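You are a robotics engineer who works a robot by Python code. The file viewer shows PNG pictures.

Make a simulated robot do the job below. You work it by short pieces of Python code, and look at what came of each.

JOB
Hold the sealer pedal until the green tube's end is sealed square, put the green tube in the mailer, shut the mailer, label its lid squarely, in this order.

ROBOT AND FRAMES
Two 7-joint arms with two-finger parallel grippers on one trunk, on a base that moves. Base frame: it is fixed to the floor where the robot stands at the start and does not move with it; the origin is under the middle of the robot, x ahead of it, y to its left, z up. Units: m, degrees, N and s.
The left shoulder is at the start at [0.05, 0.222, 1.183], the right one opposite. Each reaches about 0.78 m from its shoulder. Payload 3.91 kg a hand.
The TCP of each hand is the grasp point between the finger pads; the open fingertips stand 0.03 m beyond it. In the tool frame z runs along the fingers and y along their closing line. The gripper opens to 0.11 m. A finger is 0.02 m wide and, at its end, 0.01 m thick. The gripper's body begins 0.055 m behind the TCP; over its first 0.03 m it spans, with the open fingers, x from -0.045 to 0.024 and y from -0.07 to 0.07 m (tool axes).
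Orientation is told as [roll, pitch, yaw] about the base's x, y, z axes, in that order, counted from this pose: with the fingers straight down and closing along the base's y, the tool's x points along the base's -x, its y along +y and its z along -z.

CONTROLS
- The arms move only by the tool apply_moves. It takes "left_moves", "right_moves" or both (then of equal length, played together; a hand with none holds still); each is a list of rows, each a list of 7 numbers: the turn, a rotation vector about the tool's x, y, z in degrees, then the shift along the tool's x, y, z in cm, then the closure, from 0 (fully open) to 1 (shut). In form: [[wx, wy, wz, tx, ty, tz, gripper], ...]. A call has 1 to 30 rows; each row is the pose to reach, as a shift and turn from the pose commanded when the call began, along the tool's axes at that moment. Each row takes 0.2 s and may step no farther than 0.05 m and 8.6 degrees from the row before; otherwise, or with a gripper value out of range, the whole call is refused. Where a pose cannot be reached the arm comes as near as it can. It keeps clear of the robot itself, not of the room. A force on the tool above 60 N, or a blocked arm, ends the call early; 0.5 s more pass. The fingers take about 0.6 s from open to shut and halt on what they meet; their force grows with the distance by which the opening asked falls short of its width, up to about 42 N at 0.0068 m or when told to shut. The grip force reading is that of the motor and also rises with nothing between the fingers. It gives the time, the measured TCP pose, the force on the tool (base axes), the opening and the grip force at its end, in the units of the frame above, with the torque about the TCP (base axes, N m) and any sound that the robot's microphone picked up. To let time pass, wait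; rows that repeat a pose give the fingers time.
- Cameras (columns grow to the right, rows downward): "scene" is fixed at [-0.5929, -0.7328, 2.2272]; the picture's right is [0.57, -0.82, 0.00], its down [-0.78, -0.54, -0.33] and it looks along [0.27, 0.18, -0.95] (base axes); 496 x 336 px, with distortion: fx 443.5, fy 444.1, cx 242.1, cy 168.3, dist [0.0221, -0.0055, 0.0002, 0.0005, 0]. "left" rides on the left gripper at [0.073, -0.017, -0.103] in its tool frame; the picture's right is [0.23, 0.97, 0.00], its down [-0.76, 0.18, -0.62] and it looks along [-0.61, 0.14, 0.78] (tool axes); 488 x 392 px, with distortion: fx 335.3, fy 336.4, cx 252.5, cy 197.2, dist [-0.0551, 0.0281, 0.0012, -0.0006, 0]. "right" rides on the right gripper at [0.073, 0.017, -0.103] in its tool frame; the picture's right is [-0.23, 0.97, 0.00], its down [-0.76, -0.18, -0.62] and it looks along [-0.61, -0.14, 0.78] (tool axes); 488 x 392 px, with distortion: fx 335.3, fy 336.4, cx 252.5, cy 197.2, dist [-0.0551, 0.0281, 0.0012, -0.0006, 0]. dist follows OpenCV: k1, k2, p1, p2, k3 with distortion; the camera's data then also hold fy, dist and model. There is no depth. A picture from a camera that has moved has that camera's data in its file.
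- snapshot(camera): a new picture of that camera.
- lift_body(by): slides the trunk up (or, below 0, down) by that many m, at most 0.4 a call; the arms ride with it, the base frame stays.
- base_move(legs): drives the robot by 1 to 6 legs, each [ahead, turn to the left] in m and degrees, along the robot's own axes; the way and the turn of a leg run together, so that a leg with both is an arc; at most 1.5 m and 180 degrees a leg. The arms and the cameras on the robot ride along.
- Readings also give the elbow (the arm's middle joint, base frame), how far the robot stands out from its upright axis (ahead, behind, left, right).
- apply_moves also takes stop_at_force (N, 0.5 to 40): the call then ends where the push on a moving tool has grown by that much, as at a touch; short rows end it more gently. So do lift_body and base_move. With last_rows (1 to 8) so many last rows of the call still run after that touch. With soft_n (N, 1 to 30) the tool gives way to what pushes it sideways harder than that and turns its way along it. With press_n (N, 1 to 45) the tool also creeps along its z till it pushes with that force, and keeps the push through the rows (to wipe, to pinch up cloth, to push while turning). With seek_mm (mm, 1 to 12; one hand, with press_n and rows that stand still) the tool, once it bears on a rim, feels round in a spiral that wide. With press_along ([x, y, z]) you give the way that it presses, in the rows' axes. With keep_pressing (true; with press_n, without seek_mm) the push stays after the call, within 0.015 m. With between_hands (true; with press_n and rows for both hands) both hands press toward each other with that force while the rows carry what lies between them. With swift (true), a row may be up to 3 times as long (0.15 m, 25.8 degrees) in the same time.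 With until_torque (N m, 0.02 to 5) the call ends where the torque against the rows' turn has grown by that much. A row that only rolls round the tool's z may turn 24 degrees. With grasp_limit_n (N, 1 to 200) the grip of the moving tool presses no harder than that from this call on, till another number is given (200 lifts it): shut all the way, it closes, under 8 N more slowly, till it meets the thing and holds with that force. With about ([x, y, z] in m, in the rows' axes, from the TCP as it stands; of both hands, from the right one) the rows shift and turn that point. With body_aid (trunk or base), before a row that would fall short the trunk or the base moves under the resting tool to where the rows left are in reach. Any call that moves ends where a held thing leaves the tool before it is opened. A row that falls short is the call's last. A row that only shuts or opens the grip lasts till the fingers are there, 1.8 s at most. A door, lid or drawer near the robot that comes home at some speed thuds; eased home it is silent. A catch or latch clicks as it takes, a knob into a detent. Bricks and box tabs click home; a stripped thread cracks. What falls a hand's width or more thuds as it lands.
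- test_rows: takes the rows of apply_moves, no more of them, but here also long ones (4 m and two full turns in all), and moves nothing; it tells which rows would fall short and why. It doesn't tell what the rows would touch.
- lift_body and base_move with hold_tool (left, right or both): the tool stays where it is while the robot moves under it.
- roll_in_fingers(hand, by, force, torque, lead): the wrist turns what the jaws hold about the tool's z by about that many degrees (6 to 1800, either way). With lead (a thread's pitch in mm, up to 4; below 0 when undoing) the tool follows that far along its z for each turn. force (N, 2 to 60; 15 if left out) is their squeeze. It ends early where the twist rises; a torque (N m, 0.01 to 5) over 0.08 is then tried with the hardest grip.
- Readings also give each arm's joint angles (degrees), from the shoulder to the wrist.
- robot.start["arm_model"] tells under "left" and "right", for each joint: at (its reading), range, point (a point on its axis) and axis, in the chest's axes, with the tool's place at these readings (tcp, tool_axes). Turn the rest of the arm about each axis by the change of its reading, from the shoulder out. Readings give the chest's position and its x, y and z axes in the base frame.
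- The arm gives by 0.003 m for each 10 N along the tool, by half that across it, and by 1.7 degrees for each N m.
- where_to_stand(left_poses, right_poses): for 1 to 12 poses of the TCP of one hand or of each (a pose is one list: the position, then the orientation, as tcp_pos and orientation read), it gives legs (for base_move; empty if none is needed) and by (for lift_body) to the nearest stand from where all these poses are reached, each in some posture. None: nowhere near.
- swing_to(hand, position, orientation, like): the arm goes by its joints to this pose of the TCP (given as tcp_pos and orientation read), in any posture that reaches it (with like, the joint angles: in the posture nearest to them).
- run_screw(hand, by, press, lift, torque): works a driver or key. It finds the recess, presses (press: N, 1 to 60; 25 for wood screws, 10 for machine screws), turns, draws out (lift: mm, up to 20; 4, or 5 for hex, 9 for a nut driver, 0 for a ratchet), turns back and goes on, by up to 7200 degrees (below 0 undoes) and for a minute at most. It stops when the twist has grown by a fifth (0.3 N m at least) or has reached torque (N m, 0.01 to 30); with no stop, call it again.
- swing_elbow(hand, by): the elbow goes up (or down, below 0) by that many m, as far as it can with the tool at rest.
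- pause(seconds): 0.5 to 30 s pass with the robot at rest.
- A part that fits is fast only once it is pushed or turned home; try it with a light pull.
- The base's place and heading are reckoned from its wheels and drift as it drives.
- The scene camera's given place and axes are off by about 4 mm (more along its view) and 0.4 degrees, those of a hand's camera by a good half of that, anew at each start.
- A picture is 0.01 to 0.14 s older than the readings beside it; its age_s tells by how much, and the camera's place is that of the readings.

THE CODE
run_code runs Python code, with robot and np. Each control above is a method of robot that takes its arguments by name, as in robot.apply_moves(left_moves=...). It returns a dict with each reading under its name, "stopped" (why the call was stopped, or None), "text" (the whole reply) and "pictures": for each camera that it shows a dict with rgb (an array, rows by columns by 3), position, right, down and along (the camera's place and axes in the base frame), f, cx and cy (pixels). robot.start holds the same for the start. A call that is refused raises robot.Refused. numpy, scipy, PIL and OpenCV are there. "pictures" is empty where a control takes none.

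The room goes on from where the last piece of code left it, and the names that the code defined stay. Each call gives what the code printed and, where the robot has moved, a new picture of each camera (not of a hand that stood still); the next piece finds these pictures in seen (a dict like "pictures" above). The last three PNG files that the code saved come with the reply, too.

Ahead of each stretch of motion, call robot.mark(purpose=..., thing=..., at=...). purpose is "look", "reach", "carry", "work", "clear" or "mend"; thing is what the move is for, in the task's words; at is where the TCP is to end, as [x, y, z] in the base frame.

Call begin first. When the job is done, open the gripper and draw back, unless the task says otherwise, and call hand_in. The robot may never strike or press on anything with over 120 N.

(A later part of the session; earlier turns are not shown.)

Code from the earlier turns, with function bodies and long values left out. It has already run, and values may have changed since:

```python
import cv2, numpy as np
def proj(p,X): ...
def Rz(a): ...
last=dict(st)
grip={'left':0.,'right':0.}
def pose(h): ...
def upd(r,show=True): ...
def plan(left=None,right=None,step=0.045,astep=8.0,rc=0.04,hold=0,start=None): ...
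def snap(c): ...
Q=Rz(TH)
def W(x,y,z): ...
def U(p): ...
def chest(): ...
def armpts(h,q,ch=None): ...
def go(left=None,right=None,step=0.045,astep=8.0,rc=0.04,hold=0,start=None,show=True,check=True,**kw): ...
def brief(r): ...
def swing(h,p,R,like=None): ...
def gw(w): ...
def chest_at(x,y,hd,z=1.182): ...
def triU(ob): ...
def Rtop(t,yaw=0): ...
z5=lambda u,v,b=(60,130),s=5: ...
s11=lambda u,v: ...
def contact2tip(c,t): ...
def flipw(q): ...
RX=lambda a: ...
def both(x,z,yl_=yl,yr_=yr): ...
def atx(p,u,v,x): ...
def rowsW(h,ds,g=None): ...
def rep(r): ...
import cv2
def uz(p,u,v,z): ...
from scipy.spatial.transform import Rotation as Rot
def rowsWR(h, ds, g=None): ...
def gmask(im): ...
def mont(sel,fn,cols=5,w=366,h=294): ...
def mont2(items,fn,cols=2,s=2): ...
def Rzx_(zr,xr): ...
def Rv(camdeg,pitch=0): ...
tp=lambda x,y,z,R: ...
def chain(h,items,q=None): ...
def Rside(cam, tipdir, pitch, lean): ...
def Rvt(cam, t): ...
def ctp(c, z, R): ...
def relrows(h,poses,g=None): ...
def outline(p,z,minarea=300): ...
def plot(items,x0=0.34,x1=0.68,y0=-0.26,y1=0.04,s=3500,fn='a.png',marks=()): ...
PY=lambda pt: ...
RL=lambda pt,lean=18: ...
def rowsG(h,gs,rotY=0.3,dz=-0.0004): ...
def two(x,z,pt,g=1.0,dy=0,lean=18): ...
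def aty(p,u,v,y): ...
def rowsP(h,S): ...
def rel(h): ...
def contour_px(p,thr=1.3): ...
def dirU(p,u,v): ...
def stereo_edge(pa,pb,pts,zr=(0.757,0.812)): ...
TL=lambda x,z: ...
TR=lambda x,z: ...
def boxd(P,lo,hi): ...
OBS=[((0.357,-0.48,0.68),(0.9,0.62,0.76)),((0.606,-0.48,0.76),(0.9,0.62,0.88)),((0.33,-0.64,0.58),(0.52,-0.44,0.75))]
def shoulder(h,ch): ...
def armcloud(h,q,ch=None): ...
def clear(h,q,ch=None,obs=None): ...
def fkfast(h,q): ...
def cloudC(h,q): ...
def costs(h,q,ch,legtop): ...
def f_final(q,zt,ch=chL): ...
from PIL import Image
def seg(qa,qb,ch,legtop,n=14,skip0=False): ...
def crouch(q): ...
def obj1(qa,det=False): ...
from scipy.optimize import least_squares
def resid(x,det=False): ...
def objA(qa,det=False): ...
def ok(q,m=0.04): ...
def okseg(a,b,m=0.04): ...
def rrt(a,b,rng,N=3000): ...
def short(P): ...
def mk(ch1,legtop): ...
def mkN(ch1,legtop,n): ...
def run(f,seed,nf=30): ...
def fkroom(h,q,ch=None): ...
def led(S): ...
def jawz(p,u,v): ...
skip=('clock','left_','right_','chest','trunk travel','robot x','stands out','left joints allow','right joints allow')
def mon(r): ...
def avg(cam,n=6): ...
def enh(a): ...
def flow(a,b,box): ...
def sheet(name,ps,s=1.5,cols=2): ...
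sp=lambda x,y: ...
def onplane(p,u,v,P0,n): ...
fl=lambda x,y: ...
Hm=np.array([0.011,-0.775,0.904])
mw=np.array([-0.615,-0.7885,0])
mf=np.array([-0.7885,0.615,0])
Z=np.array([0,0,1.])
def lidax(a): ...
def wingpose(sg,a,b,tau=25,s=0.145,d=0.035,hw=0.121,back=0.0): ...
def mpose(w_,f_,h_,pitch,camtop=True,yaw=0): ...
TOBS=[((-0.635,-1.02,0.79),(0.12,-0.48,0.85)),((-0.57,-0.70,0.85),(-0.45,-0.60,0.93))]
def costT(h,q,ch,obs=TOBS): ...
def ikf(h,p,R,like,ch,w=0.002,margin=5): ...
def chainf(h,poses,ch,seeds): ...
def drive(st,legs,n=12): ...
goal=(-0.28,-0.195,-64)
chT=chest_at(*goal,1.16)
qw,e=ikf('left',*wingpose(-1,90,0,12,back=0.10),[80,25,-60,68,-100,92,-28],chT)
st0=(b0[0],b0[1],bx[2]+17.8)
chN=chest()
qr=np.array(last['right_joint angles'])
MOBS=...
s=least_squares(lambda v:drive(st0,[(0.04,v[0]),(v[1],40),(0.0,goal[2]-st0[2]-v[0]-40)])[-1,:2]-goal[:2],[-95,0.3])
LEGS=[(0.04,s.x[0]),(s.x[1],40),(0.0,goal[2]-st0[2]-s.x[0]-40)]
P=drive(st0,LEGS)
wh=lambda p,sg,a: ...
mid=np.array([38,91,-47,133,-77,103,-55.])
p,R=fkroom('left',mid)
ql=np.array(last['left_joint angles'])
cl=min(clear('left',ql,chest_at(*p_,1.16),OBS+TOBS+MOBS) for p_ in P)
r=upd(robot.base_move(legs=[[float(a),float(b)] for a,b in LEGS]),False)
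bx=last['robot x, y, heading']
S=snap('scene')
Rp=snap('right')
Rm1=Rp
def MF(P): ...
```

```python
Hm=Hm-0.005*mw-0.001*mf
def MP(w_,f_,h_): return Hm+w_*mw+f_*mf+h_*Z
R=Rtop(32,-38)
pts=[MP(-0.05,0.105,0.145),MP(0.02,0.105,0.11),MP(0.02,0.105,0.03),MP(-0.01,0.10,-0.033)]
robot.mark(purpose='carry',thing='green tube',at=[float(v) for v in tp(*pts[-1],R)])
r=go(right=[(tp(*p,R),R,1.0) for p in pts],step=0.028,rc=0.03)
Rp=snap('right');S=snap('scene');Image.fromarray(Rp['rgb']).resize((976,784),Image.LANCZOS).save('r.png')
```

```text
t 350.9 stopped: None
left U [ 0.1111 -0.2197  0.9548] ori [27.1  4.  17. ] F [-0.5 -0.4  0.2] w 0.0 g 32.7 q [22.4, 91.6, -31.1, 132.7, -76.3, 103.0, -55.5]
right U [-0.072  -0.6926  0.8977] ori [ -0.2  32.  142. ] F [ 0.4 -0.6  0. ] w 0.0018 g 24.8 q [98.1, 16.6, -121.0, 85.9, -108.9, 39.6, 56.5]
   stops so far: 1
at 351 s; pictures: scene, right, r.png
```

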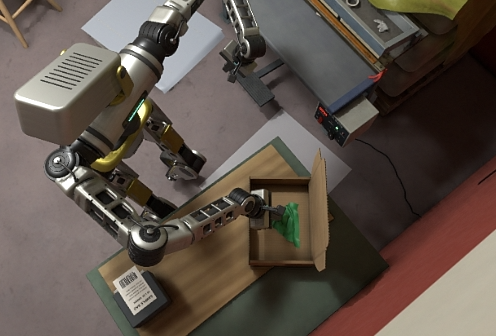

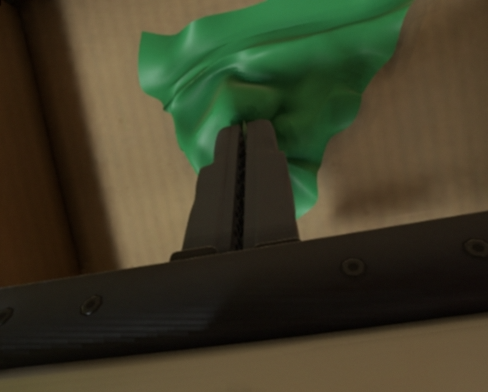

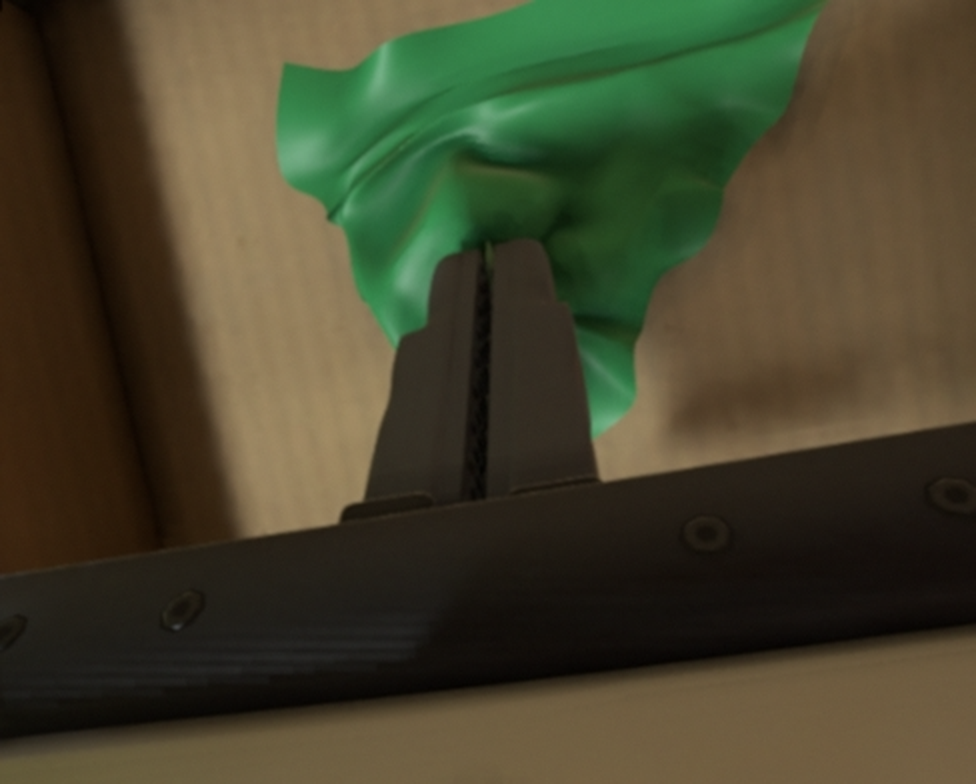

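```python
CAM={'left':(np.array([0.073,-0.017,-0.103]),[0.23,0.97,0],[-0.76,0.18,-0.62],[-0.61,0.14,0.78]),'right':(np.array([0.073,0.017,-0.103]),[-0.23,0.97,0],[-0.76,-0.18,-0.62],[-0.61,-0.14,0.78])}
def vcam(h,p,R):
    c=CAM[h];d=dict(Rp);d.update(position=p+R@c[0],right=R@np.array(c[1]),down=R@np.array(c[2]),along=R@np.array(c[3]));return d
key=[MP(-0.17,0,0.16),MP(-0.17,0,0.05),MP(-0.12,0,0.235),MP(0.12,0,0.235),MP(0.17,0,0.16),MP(0.17,0,0.05),MP(0.13,0,0)]
qr=np.array(last['right_joint angles']);chN=chest()
for w_,f_,h_,t,yw in [(0.14,0.22,0.24,85,-25),(0.12,0.24,0.25,85,-30),(0.12,0.24,0.22,90,-30),(0.10,0.25,0.24,88,-33)]:
    R=Rtop(t,yw);p=tp(*MP(w_,f_,h_),R);q,e=ikf('right',p,R,qr,chN)
    print(q.round(0),round(e,2),np.round(costT('right',q,chN),3),proj(vcam('right',p,R),[W(*k) for k in key]).round(0).astype(int).tolist())
```

```text
[ 90.  78. -89. 117. -80.   6.  -9.] 0.02 [0.176 0.189] [[80, 111], [120, 172], [78, 50], [280, 9], [340, 78], [345, 160], [317, 190]]
[ 100.   81.  -97.  128. -148.   13.   61.] 0.0 [0.187 0.192] [[82, 120], [121, 180], [82, 59], [284, 14], [340, 76], [344, 155], [318, 185]]
[  35.   76.  -37.  127. -159.   11.   59.] 0.01 [0.133 0.189] [[78, 118], [117, 183], [79, 54], [282, 4], [340, 70], [347, 156], [319, 189]]
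[  44.   78.  -42.  134. -159.   22.   64.] 0.01 [0.159 0.178] [[86, 125], [124, 187], [88, 62], [291, 12], [346, 74], [351, 154], [324, 187]]
at 351 s; pictures: none, as the robot has not moved
```

```python
for w_,f_,h_,t,yw in [(0.11,0.17,0.30,72,-32),(0.11,0.17,0.32,70,-34),(0.10,0.18,0.30,74,-36)]:
    R=Rtop(t,yw);p=tp(*MP(w_,f_,h_),R);q,e=ikf('right',p,R,qr,chN)
    print(q.round(0),round(e,2),np.round(costT('right',q,chN),3),proj(vcam('right',p,R),[W(*k) for k in key]).round(0).astype(int).tolist())
R0_=pose('right')[1];R=Rtop(74,-36);pwait=tp(*MP(0.10,0.18,0.30),R)
robot.mark(purpose='clear',thing='green tube',at=[float(v) for v in pwait])
r=go(right=[(tp(*MP(-0.01,0.10,-0.03),R0_),R0_,gw(0.02)),(tp(*MP(-0.01,0.103,-0.015),R0_),R0_,gw(0.04)),(tp(*MP(0.0,0.12,0.08),R0_),Rtop(38,-38),gw(0.05)),(pwait,R,gw(0.08))],step=0.035,rc=0.02)
Rp=snap('right');S=snap('scene');Rm2=Rp;Image.fromarray(Rp['rgb']).resize((1464,1176),Image.LANCZOS).save('r.png')
```

```text
[ 122.   61. -107.  112. -106.   28.   36.] 0.0 [0.246 0.167] [[63, 144], [112, 192], [55, 90], [286, 47], [343, 103], [343, 167], [315, 191]]
[ 124.   59. -104.  110. -102.   34.   36.] 0.0 [0.253 0.164] [[65, 154], [113, 198], [58, 105], [281, 59], [336, 109], [337, 167], [310, 190]]
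[ 121.   62. -104.  118. -122.   33.   53.] 0.0 [0.242 0.169] [[62, 157], [111, 205], [55, 101], [284, 48], [340, 101], [341, 167], [314, 193]]
t 354.2 stopped: None
left U [ 0.1111 -0.2197  0.9548] ori [27.1  4.  17. ] F [-0.1  0.3  0.4] w 0.0 g 32.6 q [22.2, 91.5, -31.3, 132.7, -76.7, 102.7, -55.5]
right U [-0.2096 -0.722   1.2119] ori [  0.4  74.  144.6] F [-0.6 -0.1 -0.6] w 0.08 g 0.0 q [125.2, 60.7, -110.2, 118.2, -123.9, 30.9, 56.8]
   stops so far: 1
at 354 s; pictures: scene, right, r.png
```

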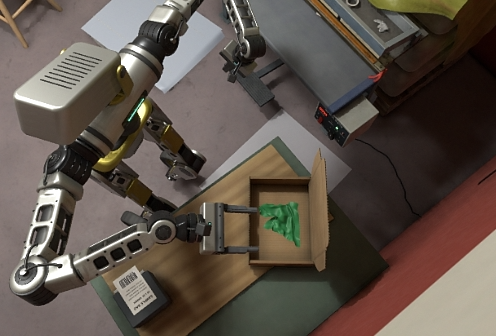

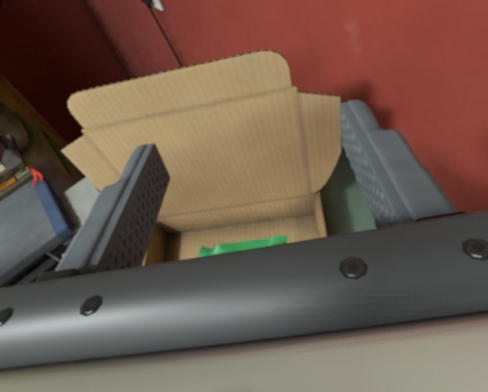

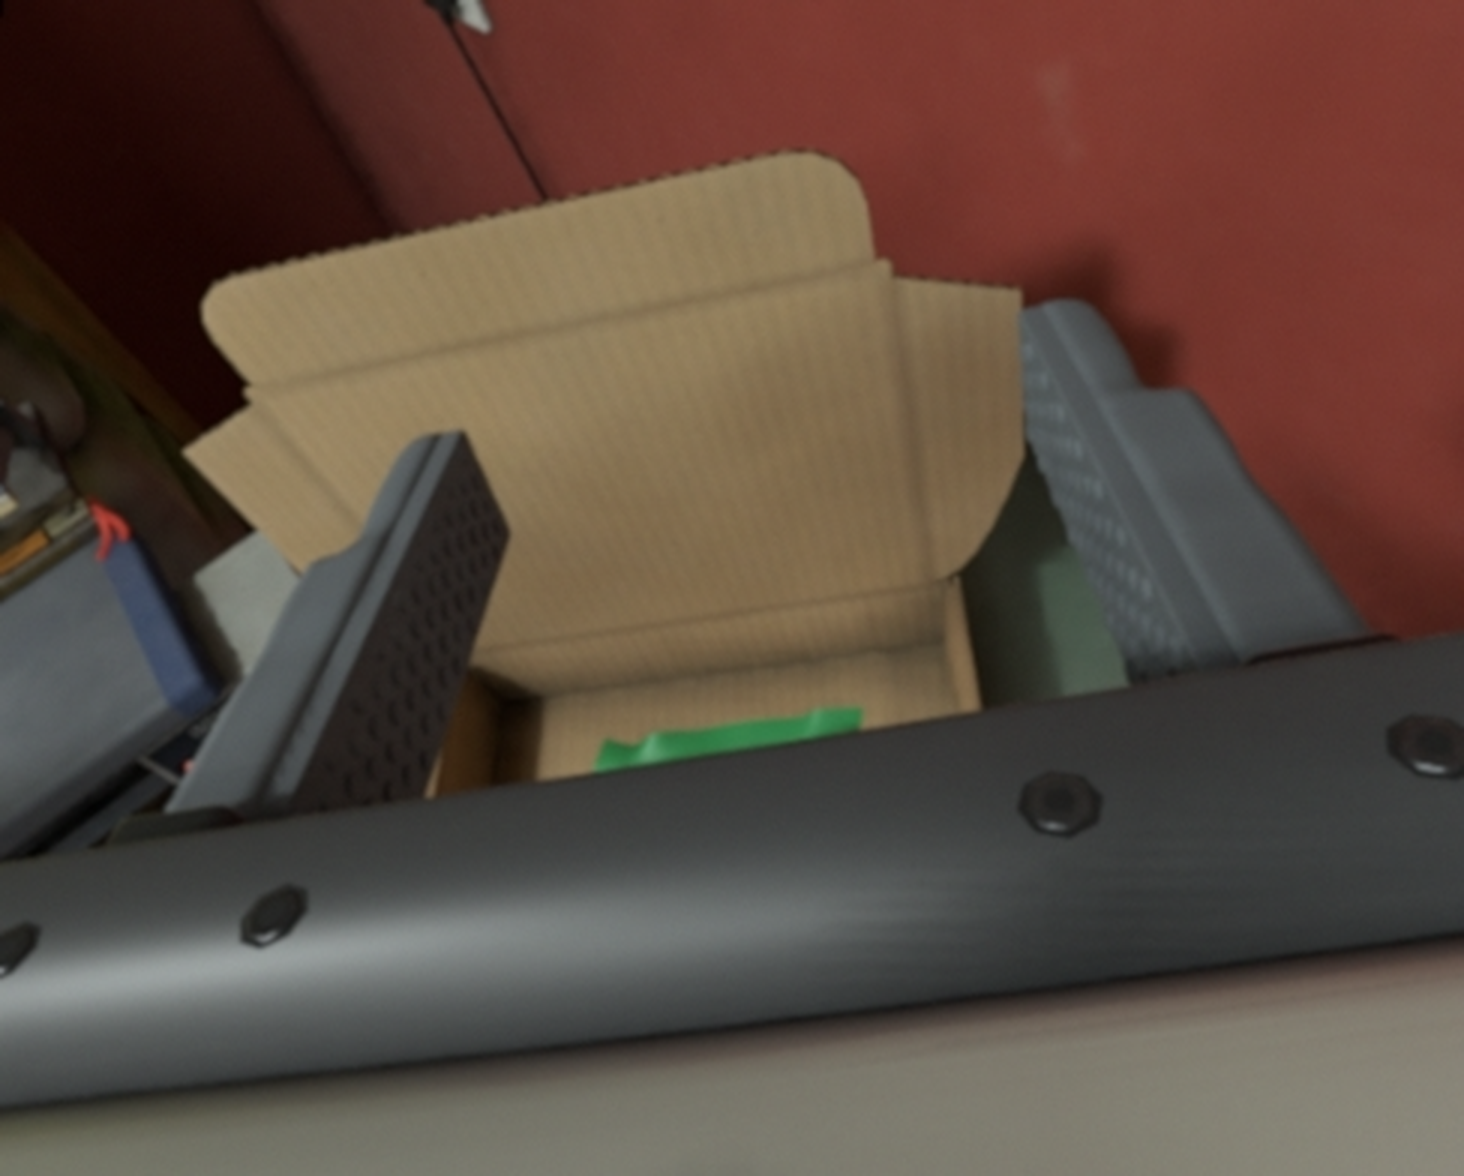

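```python
def Sfix(S): 
    d=dict(S);d['position']=np.array(S['position'])+W(0.0075,0.003,0);return d
Sf=Sfix(S);rp=lambda x,y:(x/3-0.5+1/6,y/3-0.5+1/6)
for n,(a,b) in dict(nwing=((674,62),(183,450)),fwing=((724,1028),(1021,290)),nlid=((693,150),(245,388)),flid=((727,880),(890,260)),fhinge=((630,968),(955,578))).items():
    P,e=triU([(Sf,*sp(*a)),(Rp,*rp(*b))]);print(n,MF(P),e)
for a in (88,90,92):
    l,n=lidax(a);print(a)
    for k,xy in dict(nwing=(183,450),nwroot=(252,404),nlid=(245,388),nflap=(212,287),fflap=(800,151),fflaproot=(876,260),flid=(890,260),fwroot=(893,277),fwing=(1021,290),fw2=(1024,455),fw3=(995,535),fw4=(975,562),fhinge=(955,578),ncrease=(255,397),fcrease=(886,272),fcrease0=(935,585),flapcrease=(560,332),hinge=(700,620)).items():
        P=onplane(Rp,*rp(*xy),Hm,n)-Hm;print('  ',k,round(P@mw,4),round(P@l,4),end=';')
    print()
```

```text
nwing [-0.1645 -0.0008  0.1704] 0.0001
fwing [ 0.1665 -0.0002  0.1687] 0.0009
nlid [-0.1226 -0.0024  0.192 ] 0.0012
flid [0.1233 0.0004 0.192 ] 0.0008
fhinge [0.1302 0.0049 0.0113] 0.0035
88
   nwing -0.1578 0.1762;   nwroot -0.116 0.1914;   nlid -0.1134 0.1993;   nflap -0.0952 0.2424;   fflap 0.1025 0.2426;   fflaproot 0.1195 0.1979;   flid 0.124 0.1967;   fwroot 0.1242 0.1896;   fwing 0.1664 0.1736;   fw2 0.167 0.0861;   fw3 0.1537 0.0329;   fw4 0.1439 0.0136;   fhinge 0.1338 0.0025;   ncrease -0.1127 0.1943;   fcrease 0.1221 0.1922;   fcrease0 0.1238 -0.0011;   flapcrease 0.0082 0.1945;   hinge 0.0052 -0.0009;
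90
   nwing -0.1639 0.171;   nwroot -0.1216 0.1861;   nlid -0.1192 0.194;   nflap -0.1018 0.2372;   fflap 0.102 0.2374;   fflaproot 0.1195 0.1925;   flid 0.1241 0.1914;   fwroot 0.1243 0.1843;   fwing 0.1674 0.1685;   fw2 0.1675 0.0826;   fw3 0.1539 0.0314;   fw4 0.1439 0.0129;   fhinge 0.1338 0.0023;   ncrease -0.1183 0.189;   fcrease 0.1222 0.1869;   fcrease0 0.1238 -0.001;   flapcrease 0.0055 0.1892;   hinge 0.0052 -0.0009;
92
   nwing -0.1697 0.1663;   nwroot -0.127 0.1813;   nlid -0.1247 0.1891;   nflap -0.1081 0.2325;   fflap 0.1015 0.2327;   fflaproot 0.1195 0.1877;   flid 0.1242 0.1866;   fwroot 0.1244 0.1795;   fwing 0.1684 0.1638;   fw2 0.1679 0.0795;   fw3 0.154 0.03;   fw4 0.1439 0.0123;   fhinge 0.1338 0.0022;   ncrease -0.1237 0.1842;   fcrease 0.1223 0.1821;   fcrease0 0.1238 -0.001;   flapcrease 0.0029 0.1844;   hinge 0.0052 -0.0009;
at 354 s; pictures: none, as the robot has not moved
```

```python
Hm=Hm+0.0015*mw
def wingpose(sg,a,b,tau=18,s=0.155,d=0.029,hw=0.1205,back=0.0):
    l,n=lidax(a);b=np.radians(b);t=np.radians(tau);dw=sg*mw*np.cos(b)+n*np.sin(b)
    z=-(l*np.cos(t)+dw*np.sin(t));x=l*np.sin(t)-dw*np.cos(t)
    return W(*(Hm+sg*hw*mw+s*l+d*dw-back*z)),Rzx_(z,x)
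chN=chest();ql=np.array(last['left_joint angles']);qr=np.array(last['right_joint angles'])
q=ql
for a,b,bk in [(90,0,0.09),(90,0,0),(68,0,0),(68,50,0),(66,100,0),(50,98,0),(35,95,0),(35,95,0.07)]:
    q,e=ikf('left',*wingpose(-1,a,b,18,back=bk),q,chN);print('L',a,b,q.round(0),round(e,2),np.round(costT('left',q,chN),3))
q=qr
for a,b,bk in [(68,0,0.08),(68,0,0),(68,50,0),(66,100,0),(50,98,0),(35,95,0),(25,95,0)]:
    q,e=ikf('right',*wingpose(1,a,b,14,back=bk),q,chN);print('R',a,b,q.round(0),round(e,2),np.round(costT('right',q,chN),3))
p,R=wingpose(-1,90,0,18,back=0.085)
rows=plan(left=[(W(0.13,-0.42,1.12),R,gw(0.03)),(p+W(*(0.04*mf+0.01*Z)),R,gw(0.045)),(p,R,gw(0.045))],step=0.04)
print(len(rows['left_moves']),robot.test_rows(**rows)['text'])
```

```text
L 90 0 [  90.   23.  -49.   57. -104.  108.  -31.] 0.0 [0.288 0.104]
L 90 0 [  81.   23.  -52.   60. -107.   99.  -31.] 0.0 [0.245 0.102]
L 68 0 [  72.   31.  -55.   97. -123.   95.  -13.] 0.0 [0.238 0.116]
L 68 50 [  65.   23.  -52.  105. -147.  107.   38.] 0.0 [0.189 0.096]
L 66 100 [  82.   17.  -78.   94. -139.  110.  103.] 0.0 [0.221 0.088]
L 50 98 [  88.   14.  -99.  103. -145.  110.  120.] 0.0 [0.168 0.084]
L 35 95 [  97.    2. -123.  104. -143.  110.  141.] 0.0 [0.107 0.06 ]
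L 35 95 [ 109.  -12. -126.  109. -123.  110.  155.] 0.0 [0.127 0.029]
R 68 0 [ 102.    6.  -78.    9.  -79.   89. -115.] 0.31 [0.234 0.065]
R 68 0 [  95.    2.  -79.    8.  -80.   81. -115.] 0.8 [0.212 0.06 ]
R 68 50 [ 94.   2. -79.   7. -78.  77. -68.] 5.15 [0.209 0.06 ]
R 66 100 [ 95.  -3. -87.   7. -82.  73. -10.] 10.08 [0.219 0.05 ]
R 50 98 [ 89.   4. -81.   7. -70.  66. -29.] 17.26 [0.187 0.063]
R 35 95 [ 104.   41. -133.  101.  -17.  -29.  -50.] 0.01 [0.114 0.137]
R 25 95 [  91.   44. -128.  100.  -40.  -38.  -38.] 0.0 [0.062 0.142]
14 every row is in reach
at 354 s; pictures: scene
```

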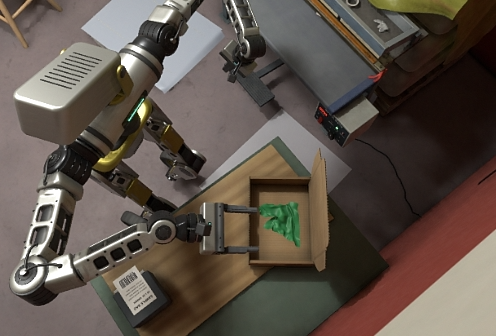

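```python
Image.fromarray(Rm2['rgb'][150:215,295:355]).resize((960,1040),Image.BICUBIC).save('c.png')
for tau in (14,8):
    for b in (0,30,50,70,90):
        o=[]
        for a in (60,64,68,72,76,80,84):
            q,e=ikf('right',*wingpose(1,a,b,tau),[88,25,-85,60,-85,60,-100+1.4*b],chN);o.append(int(q[3]) if e<0.05 else None)
        print(tau,b,o)
```

```text
14 0 [45, 30, None, None, None, None, None]
14 30 [62, 54, 43, 27, None, None, None]
14 50 [71, 64, 56, 46, 31, None, None]
14 70 [78, 72, 65, 57, 46, 30, None]
14 90 [83, 77, 71, 63, 53, 41, 18]
8 0 [51, 39, 14, None, None, None, None]
8 30 [63, 54, 43, 26, None, None, None]
8 50 [70, 62, 53, 41, 21, None, None]
8 70 [75, 68, 60, 50, 37, None, None]
8 90 [78, 72, 64, 55, 43, 25, None]
at 354 s; pictures: c.png
```

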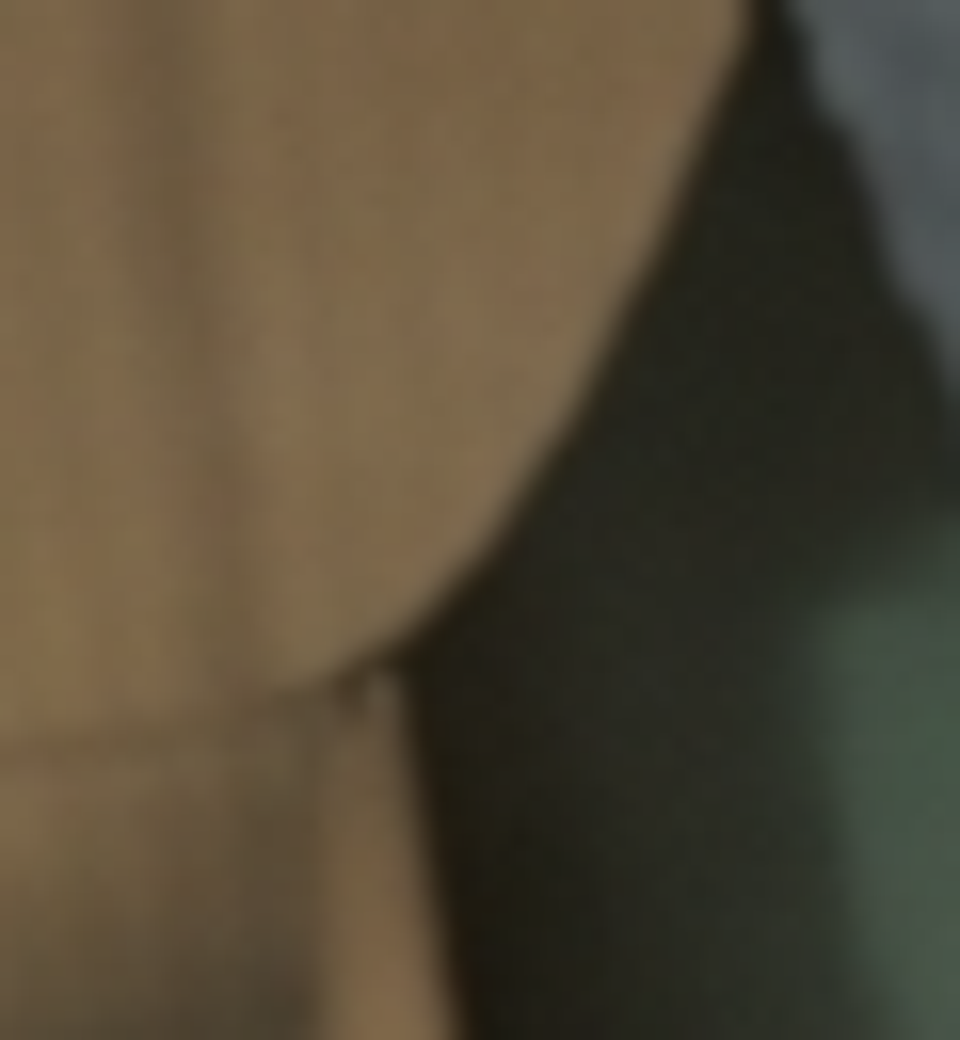

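```python
p,R=wingpose(-1,90,0,18,back=0.075)
robot.mark(purpose='reach',thing='mailer lid, near wing',at=[float(v) for v in wingpose(-1,90,0,18)[0]])
r=go(left=[(W(0.13,-0.42,1.12),R,gw(0.03)),(p+W(*(0.05*mf+0.015*Z)),R,gw(0.045)),(p,R,gw(0.045))],step=0.04)
Lp=snap('left');Rp=snap('right')
im=np.ascontiguousarray(cv2.resize(Lp['rgb'],None,fx=2,fy=2,interpolation=cv2.INTER_CUBIC))
def lidlines(a,bl,br,fl_=0):
    l,n=lidax(a);o=[]
    for sg,b in((-1,bl),(1,br)):
        dw=sg*mw*np.cos(np.radians(b))+n*np.sin(np.radians(b));c=Hm+sg*0.1205*mw
        o.append([c+s*l+d*dw for s,d in[(0.002,0),(0.013,0.023),(0.031,0.033),(0.083,0.045),(0.17,0.045),(0.186,0.002),(0.002,0)]])
    df=l*np.cos(np.radians(fl_))+n*np.sin(np.radians(fl_));c=Hm+0.19*l
    o.append([c+w_*mw+d*df for w_,d in[(-0.118,0),(-0.115,0.035),(-0.10,0.047),(0.10,0.047),(0.115,0.035),(0.118,0),(-0.118,0)]])
    o.append([MP(-0.1335,0,0),MP(-0.1335,0.192,0),MP(0.1335,0.192,0),MP(0.1335,0,0),MP(-0.1335,0,0)])
    return o
def overlay(name,p,lines,s=2,box=None):
    im=np.ascontiguousarray(cv2.resize(p['rgb'],None,fx=s,fy=s,interpolation=cv2.INTER_CUBIC))
    for L in lines:
        P=np.vstack([np.linspace(W(*a),W(*b),12) for a,b in zip(L[:-1],L[1:])]);c=(P-p['position'])@p['along'];d=np.linalg.norm(P-p['position'],axis=1);uv=(proj(p,P)+0.5)*s-0.5
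        for k in np.where(c>0.6*d)[0]: cv2.circle(im,(int(round(uv[k,0])),int(round(uv[k,1]))),1,(0,255,255),-1)
    if box: im=im[box[1]*s:box[3]*s,box[0]*s:box[2]*s]
    Image.fromarray(im).save(name)
overlay('l.png',Lp,lidlines(90,0,0));overlay('r.png',Rp,lidlines(90,0,0))
```

```text
t 357.6 stopped: None
left U [ 0.118  -0.6347  1.1317] ori [-0.1 18.  52. ] F [-0.2 -0.4  0.8] w 0.0449 g 0.2 q [93.7, 27.2, -63.0, 59.4, -92.8, 100.7, -29.5]
right U [-0.2097 -0.7218  1.2119] ori [  0.4  74.  144.6] F [-0.2  0.2  1.1] w 0.08 g 0.1 q [125.2, 60.7, -110.4, 118.4, -124.3, 30.8, 57.1]
   stops so far: 1
at 358 s; pictures: scene, left, l.png, r.png
```

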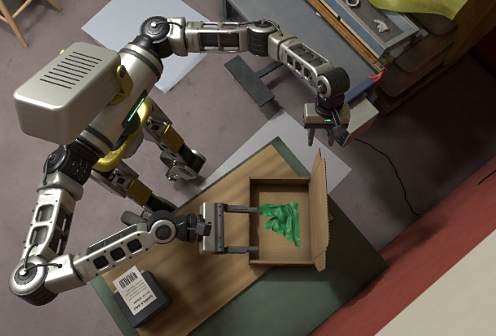

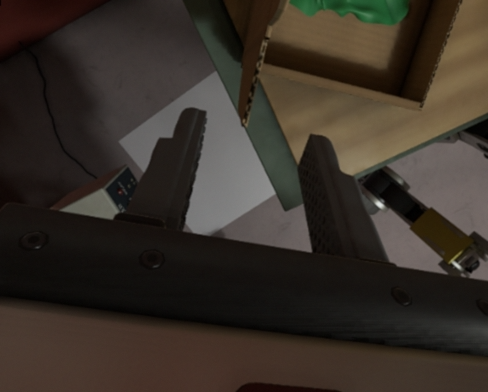

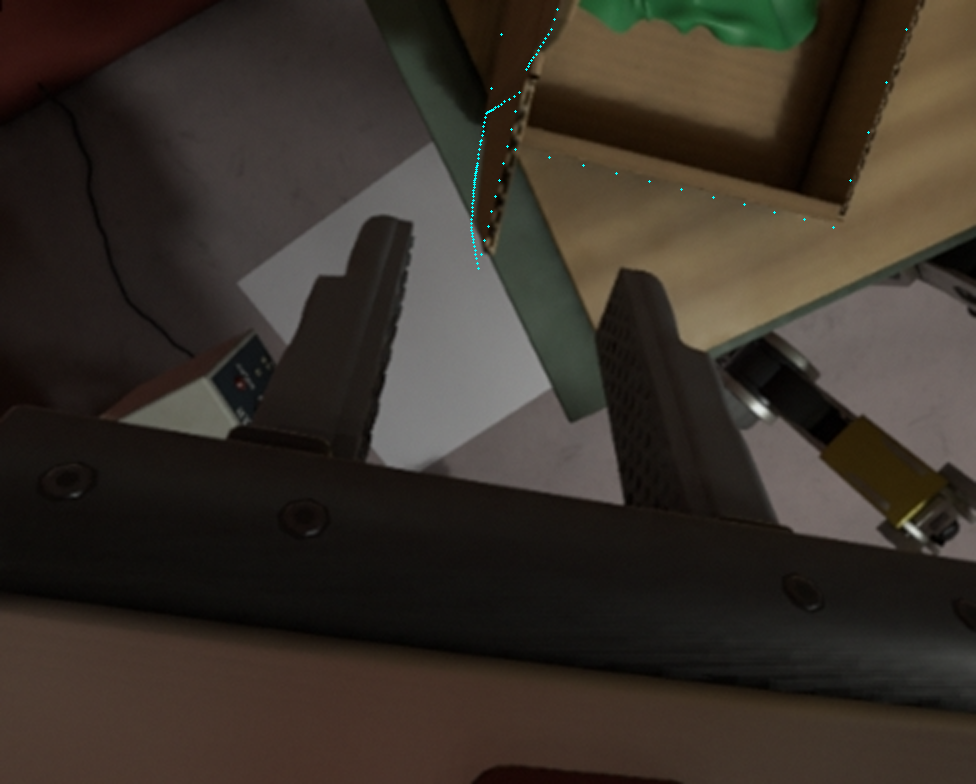

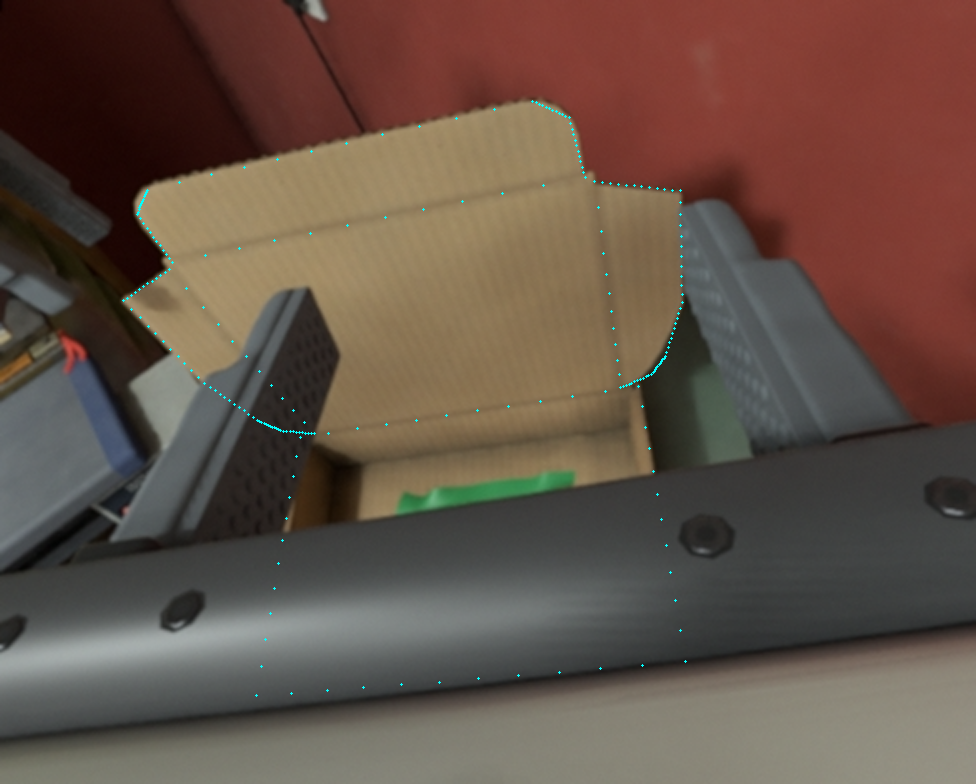

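```python
for h,pic,w_,obs in (('left',Lp,0.0449,[(411/2,222/2),(620/2,270/2)]),('right',Rp,0.08,[(306/2,288/2),(684/2,205/2)])):
    p,R=pose(h);pr=proj(pic,[p+R@np.array([x,y,0.03]) for x in (0.01,0.008) for y in(-w_/2,w_/2)]);print(h,pr.round(1).tolist(),obs)
P,e=triU([(Lp,492/2,252/2),(Rp,*rp(183,450))]);print(MF(P),e)
P,e=triU([(Lp,492/2,252/2),(Sf,*sp(674,62))]);print(MF(P),e)
print(MF(uz(Lp,845/2,221/2,0.904)),MF(uz(Lp,530/2,79/2,0.904+0.19)),MF(uz(Lp,492/2,252/2,0.904+0.17)),MF(uz(Lp,921/2,5/2,0.904)),MF(uz(Lp,522/2,146/2,0.904)))
P,e=triU([(Lp,845/2,221/2),(Rm1,320,210)]);print(MF(P),e)
Image.fromarray(Lp['rgb'][0:160,170:340]).resize((1020,960),Image.BICUBIC).save('l.png')
```

```text
left [[201.0, 111.8], [302.9, 133.7], [200.3, 116.2], [301.4, 137.7]] [(205.5, 111.0), (310.0, 135.0)]
right [[160.5, 145.1], [339.8, 106.3], [162.2, 148.8], [340.2, 110.7]] [(153.0, 144.0), (342.0, 102.5)]
[-0.161   0.0033  0.1737] 0.001
[-0.1586  0.0019  0.1874] 0.0006
[-0.1295  0.1977  0.    ] [-0.1198  0.0014  0.19  ] [-0.1607  0.0029  0.17  ] [-0.0251  0.1955  0.    ] [-0.1315  0.0209  0.    ]
[-0.1331  0.1912  0.0096] 0.0035
at 358 s; pictures: l.png
```

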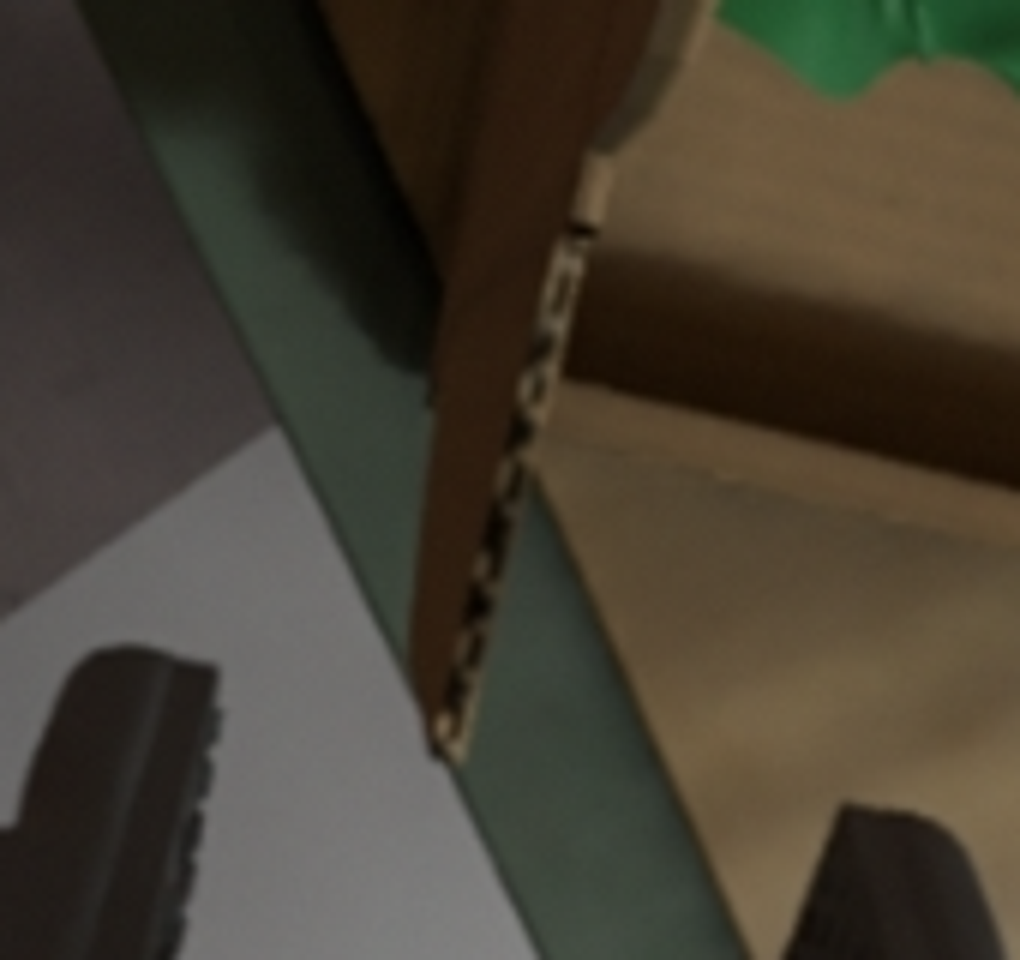

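```python
def cfix(pic,h):
    d=dict(pic);d['position']=np.array(pic['position'])+np.array(pic['right'])*(-0.0022 if h=='left' else 0.001);return d
def sn(h): return cfix(snap(h),h) if h!='scene' else Sfix(snap(h))
Hm=Hm+0.001*mw
S_=[(*wingpose(-1,90,0,18,back=bk),g) for bk,g in[(0.055,gw(0.035)),(0.035,gw(0.025)),(0.017,gw(0.018)),(0.005,gw(0.014)),(0,gw(0.012)),(0,1.0)]]
r=robot.apply_moves(left_moves=rowsP('left',S_),grasp_limit_n=15);grip['left']=1.0;rep(r);print(r['left_grasp_force'],[l for l in r['text'].split('\n') if not l.startswith(skip)])
Lp=sn('left');Rp=sn('right');overlay('l.png',Lp,lidlines(90,0,0));overlay('r.png',Rp,lidlines(90,0,0))
```

```text
left tip [ 0.1001 -0.6648  1.0305] F [-0.7 -0.5  0.5] T [ 0.04  0.03 -0.01] w 0.0027
right tip [-0.1865 -0.7388  1.2036] F [ 0.6 -0.3 -0.1] T [ 0.01 -0.02  0.02] w 0.08
t 361.0 None
18.5 ['stops so far: 1']
at 361 s; pictures: scene, left, l.png, r.png
```

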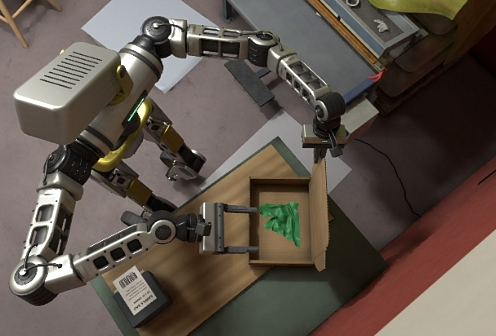

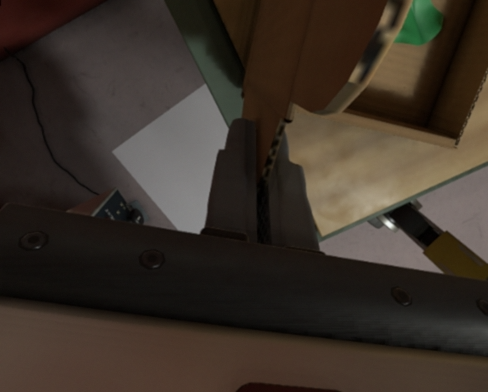

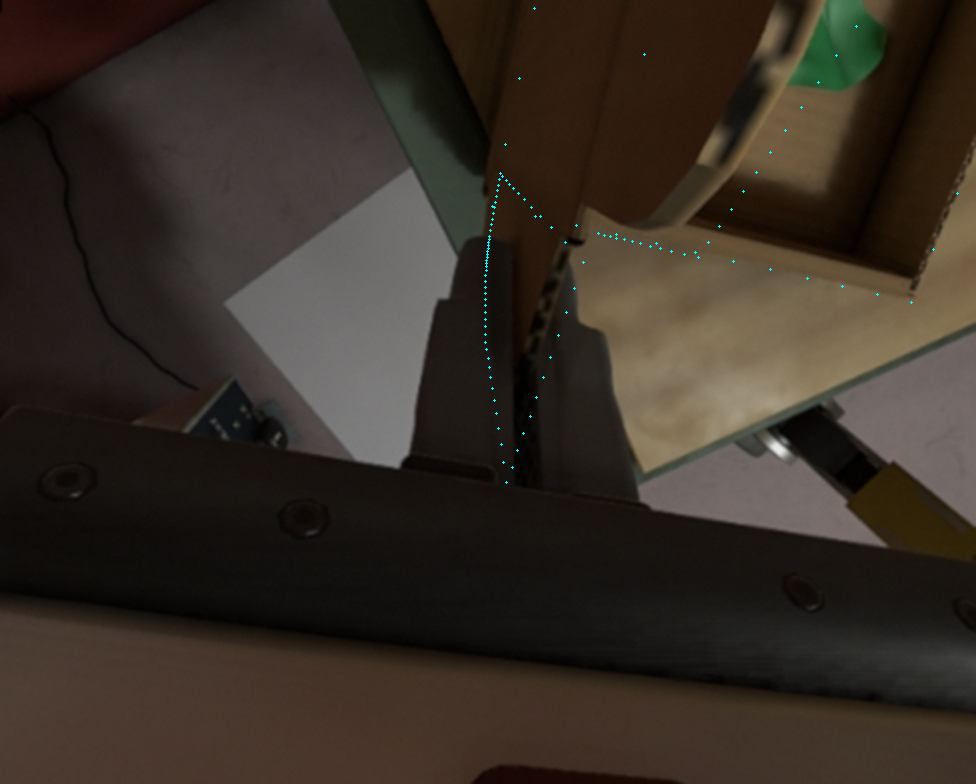

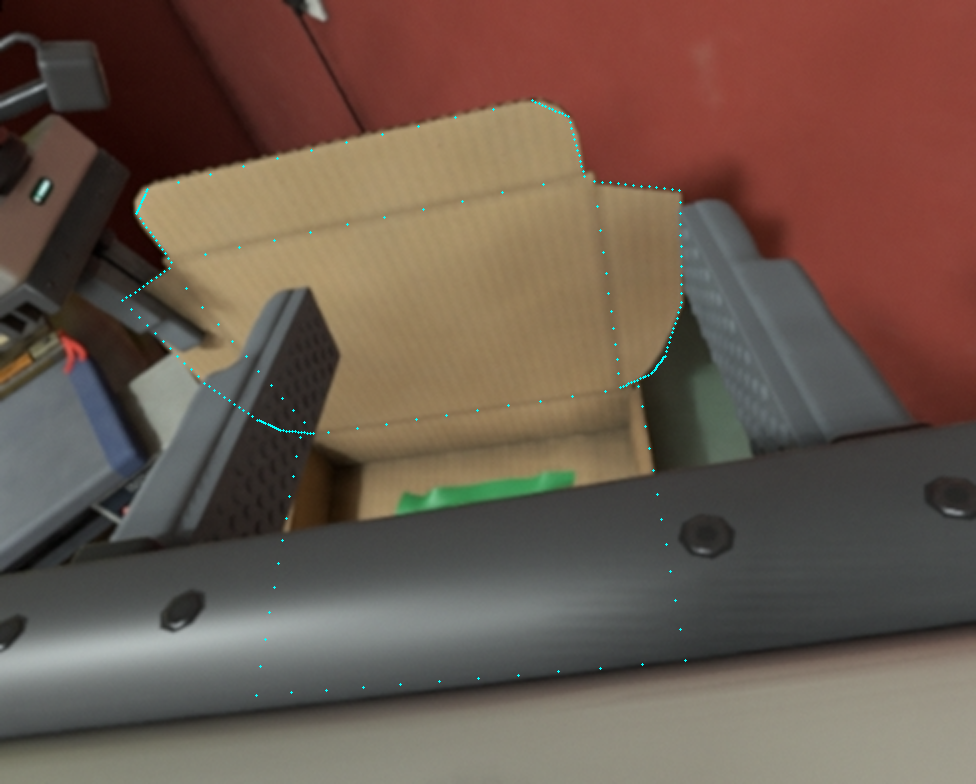

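```python
p,R=pose('left');sgn=np.sign(R[:,1]@W(*mf))
fing=[[U(p+R@np.array([x,sgn*y,z])) for x,y,z in[(-0.01,0.0015,-0.02),(-0.01,0.0015,0.03),(0.01,0.0015,0.03),(0.01,0.0015,-0.02)]],[U(p+R@np.array([x,sgn*y,z])) for x,y,z in[(-0.01,0.0115,-0.0),(-0.01,0.0115,0.03),(0.01,0.0115,0.03),(0.01,0.0115,-0.0)]]]
A,_=avg('right',4);Pm=dict(Rp);Pm['rgb']=np.clip(A*1.5,0,255).astype(np.uint8)
overlay('r.png',Pm,lidlines(90,0,0)+fing,8,(30,100,140,210))
```

```text
at 361 s; pictures: r.png
```

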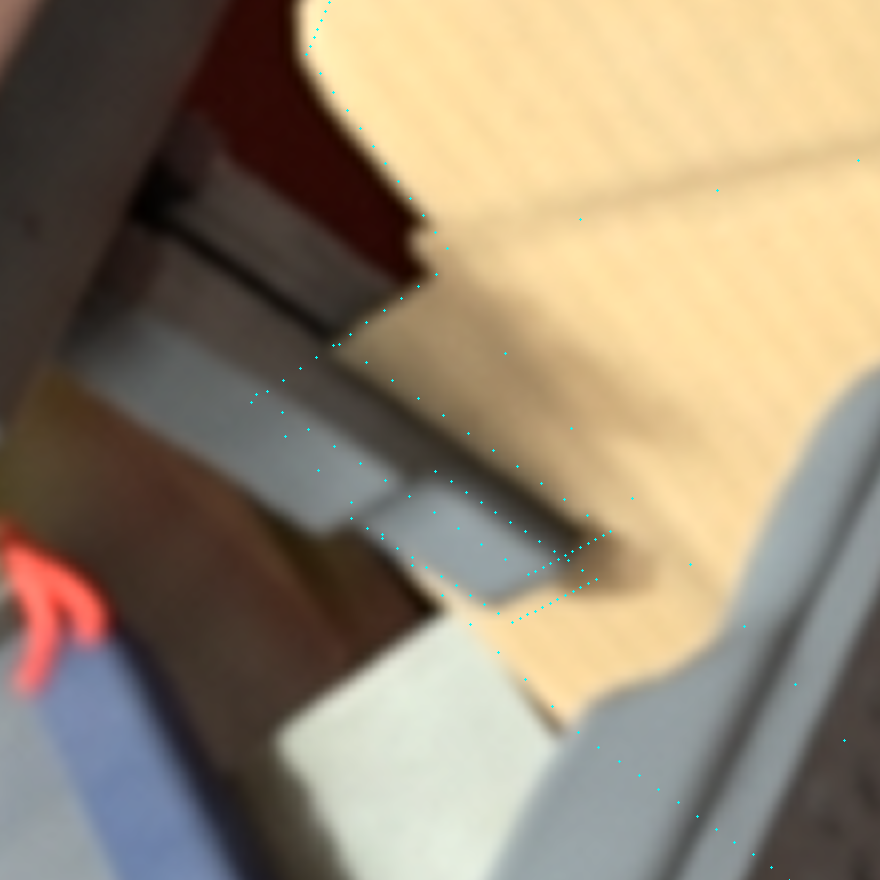

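```python
def handpts(h,w_):
    P=[]
    for z in np.linspace(-0.055,0.03,6):
        for x in(-0.01,0.01):
            for y in(w_/2,w_/2+(0.01 if z>0 else 0.02)):P+=[(x,y,z),(x,-y,z)]
    for x in(-0.045,-0.01,0.024):
        for y in np.linspace(-0.07,0.07,7):
            for z in(-0.055,-0.085,-0.11):P.append((x,y,z))
    c=CAM[h][0]
    for d in np.array(np.meshgrid([-1,1],[-1,1],[-1,1])).T.reshape(-1,3):P.append(c+0.015*d+np.array([0.008,0,-0.01]))
    return np.array(P)
def lidpts(a,bl,br,fl_=0):
    l,n=lidax(a);P=[Hm+w_*mw+s*l for w_ in np.linspace(-0.12,0.12,25) for s in np.linspace(0,0.19,20)]
    for L in lidlines(a,bl,br,fl_)[:3]:
        L=np.array(L);c=L.mean(0)
        for k in(1,0.66,0.33):P+=[c+(x-c)*k for a_,b_ in zip(L[:-1],L[1:]) for x in np.linspace(a_,b_,16)]
    return np.array(P)
from scipy.spatial import cKDTree
def rowposes(h,rows):
    p,R=pose(h);return [(p+R@np.array(r[3:6])/100,R@Rot.from_rotvec(np.radians(r[:3])).as_matrix(),0.1103*(1-r[6])) for r in rows]
def hclear(h,p,R,w_,pts): return cKDTree(pts).query((p+handpts(h,w_)@R.T)@Q)[0].min()
pr,Rr=wingpose(1,64,0,12,back=0.07)
Rm_=R_mid=pose('right')[1]@Rot.from_rotvec(0.6*Rot.from_matrix(pose('right')[1].T@Rr).as_rotvec()).as_matrix()
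LW=[(*wingpose(-1,a,0,18),1.0) for a in np.linspace(88,64,13)]
RW=[(W(*MP(0.16,0.165,0.275)),Rm_,gw(0.055)),(pr,Rr,gw(0.045))]
rows=plan(left=LW,right=RW,rc=0.02,astep=7.5);n=len(rows['left_moves']);print(n,robot.test_rows(**rows)['text'])
print([round(hclear('right',p,R,w_,lidpts(a,0,0)),3) for (p,R,w_),a in zip(rowposes('right',rows['right_moves']),np.linspace(90,64,n+1)[1:])])
```

```text
15 every row is in reach
[np.float64(0.182), np.float64(0.17), np.float64(0.157), np.float64(0.144), np.float64(0.132), np.float64(0.121), np.float64(0.111), np.float64(0.102), np.float64(0.089), np.float64(0.069), np.float64(0.051), np.float64(0.037), np.float64(0.034), np.float64(0.029), np.float64(0.029)]
at 361 s; pictures: scene
```

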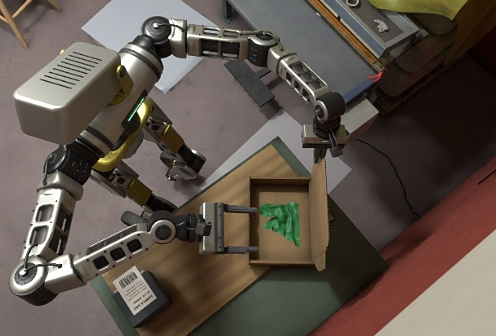

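```python
robot.mark(purpose='work',thing='mailer lid',at=[float(v) for v in LW[-1][0]])
r=robot.apply_moves(**rows);grip['right']=gw(0.045);rep(r);brief(r)
Lp=sn('left');Rp=sn('right');S=sn('scene');overlay('r.png',Rp,lidlines(64,0,0));overlay('s.png',S,lidlines(64,0,0),6,(220,120,360,300))
```

```text
left tip [ 0.0565 -0.6281  1.0177] F [ 0.8 -0.4  1.5] T [-0.    0.04  0.02] w 0.0027
right tip [-0.1515 -0.8475  1.0773] F [-0.2 -0.4  0.6] T [-0.02 -0.04  0.03] w 0.0448
t 364.7 None
t 364.7 stopped: None
left U [ 0.0522 -0.6132  1.0434] ori [-27.   16.1  44.3] F [ 0.8 -0.4  1.5] w 0.0027 g 18.1 q [82.7, 36.2, -72.2, 101.5, -118.3, 85.7, -4.9]
right U [-0.1654 -0.8445  1.1037] ori [  26.3   10.8 -122.9] F [-0.2 -0.4  0.6] w 0.0448 g 0.0 q [105.3, 21.8, -101.6, 41.1, -60.0, 73.5, -102.6]
   stops so far: 1
at 365 s; pictures: scene, right, left, r.png, s.png
```

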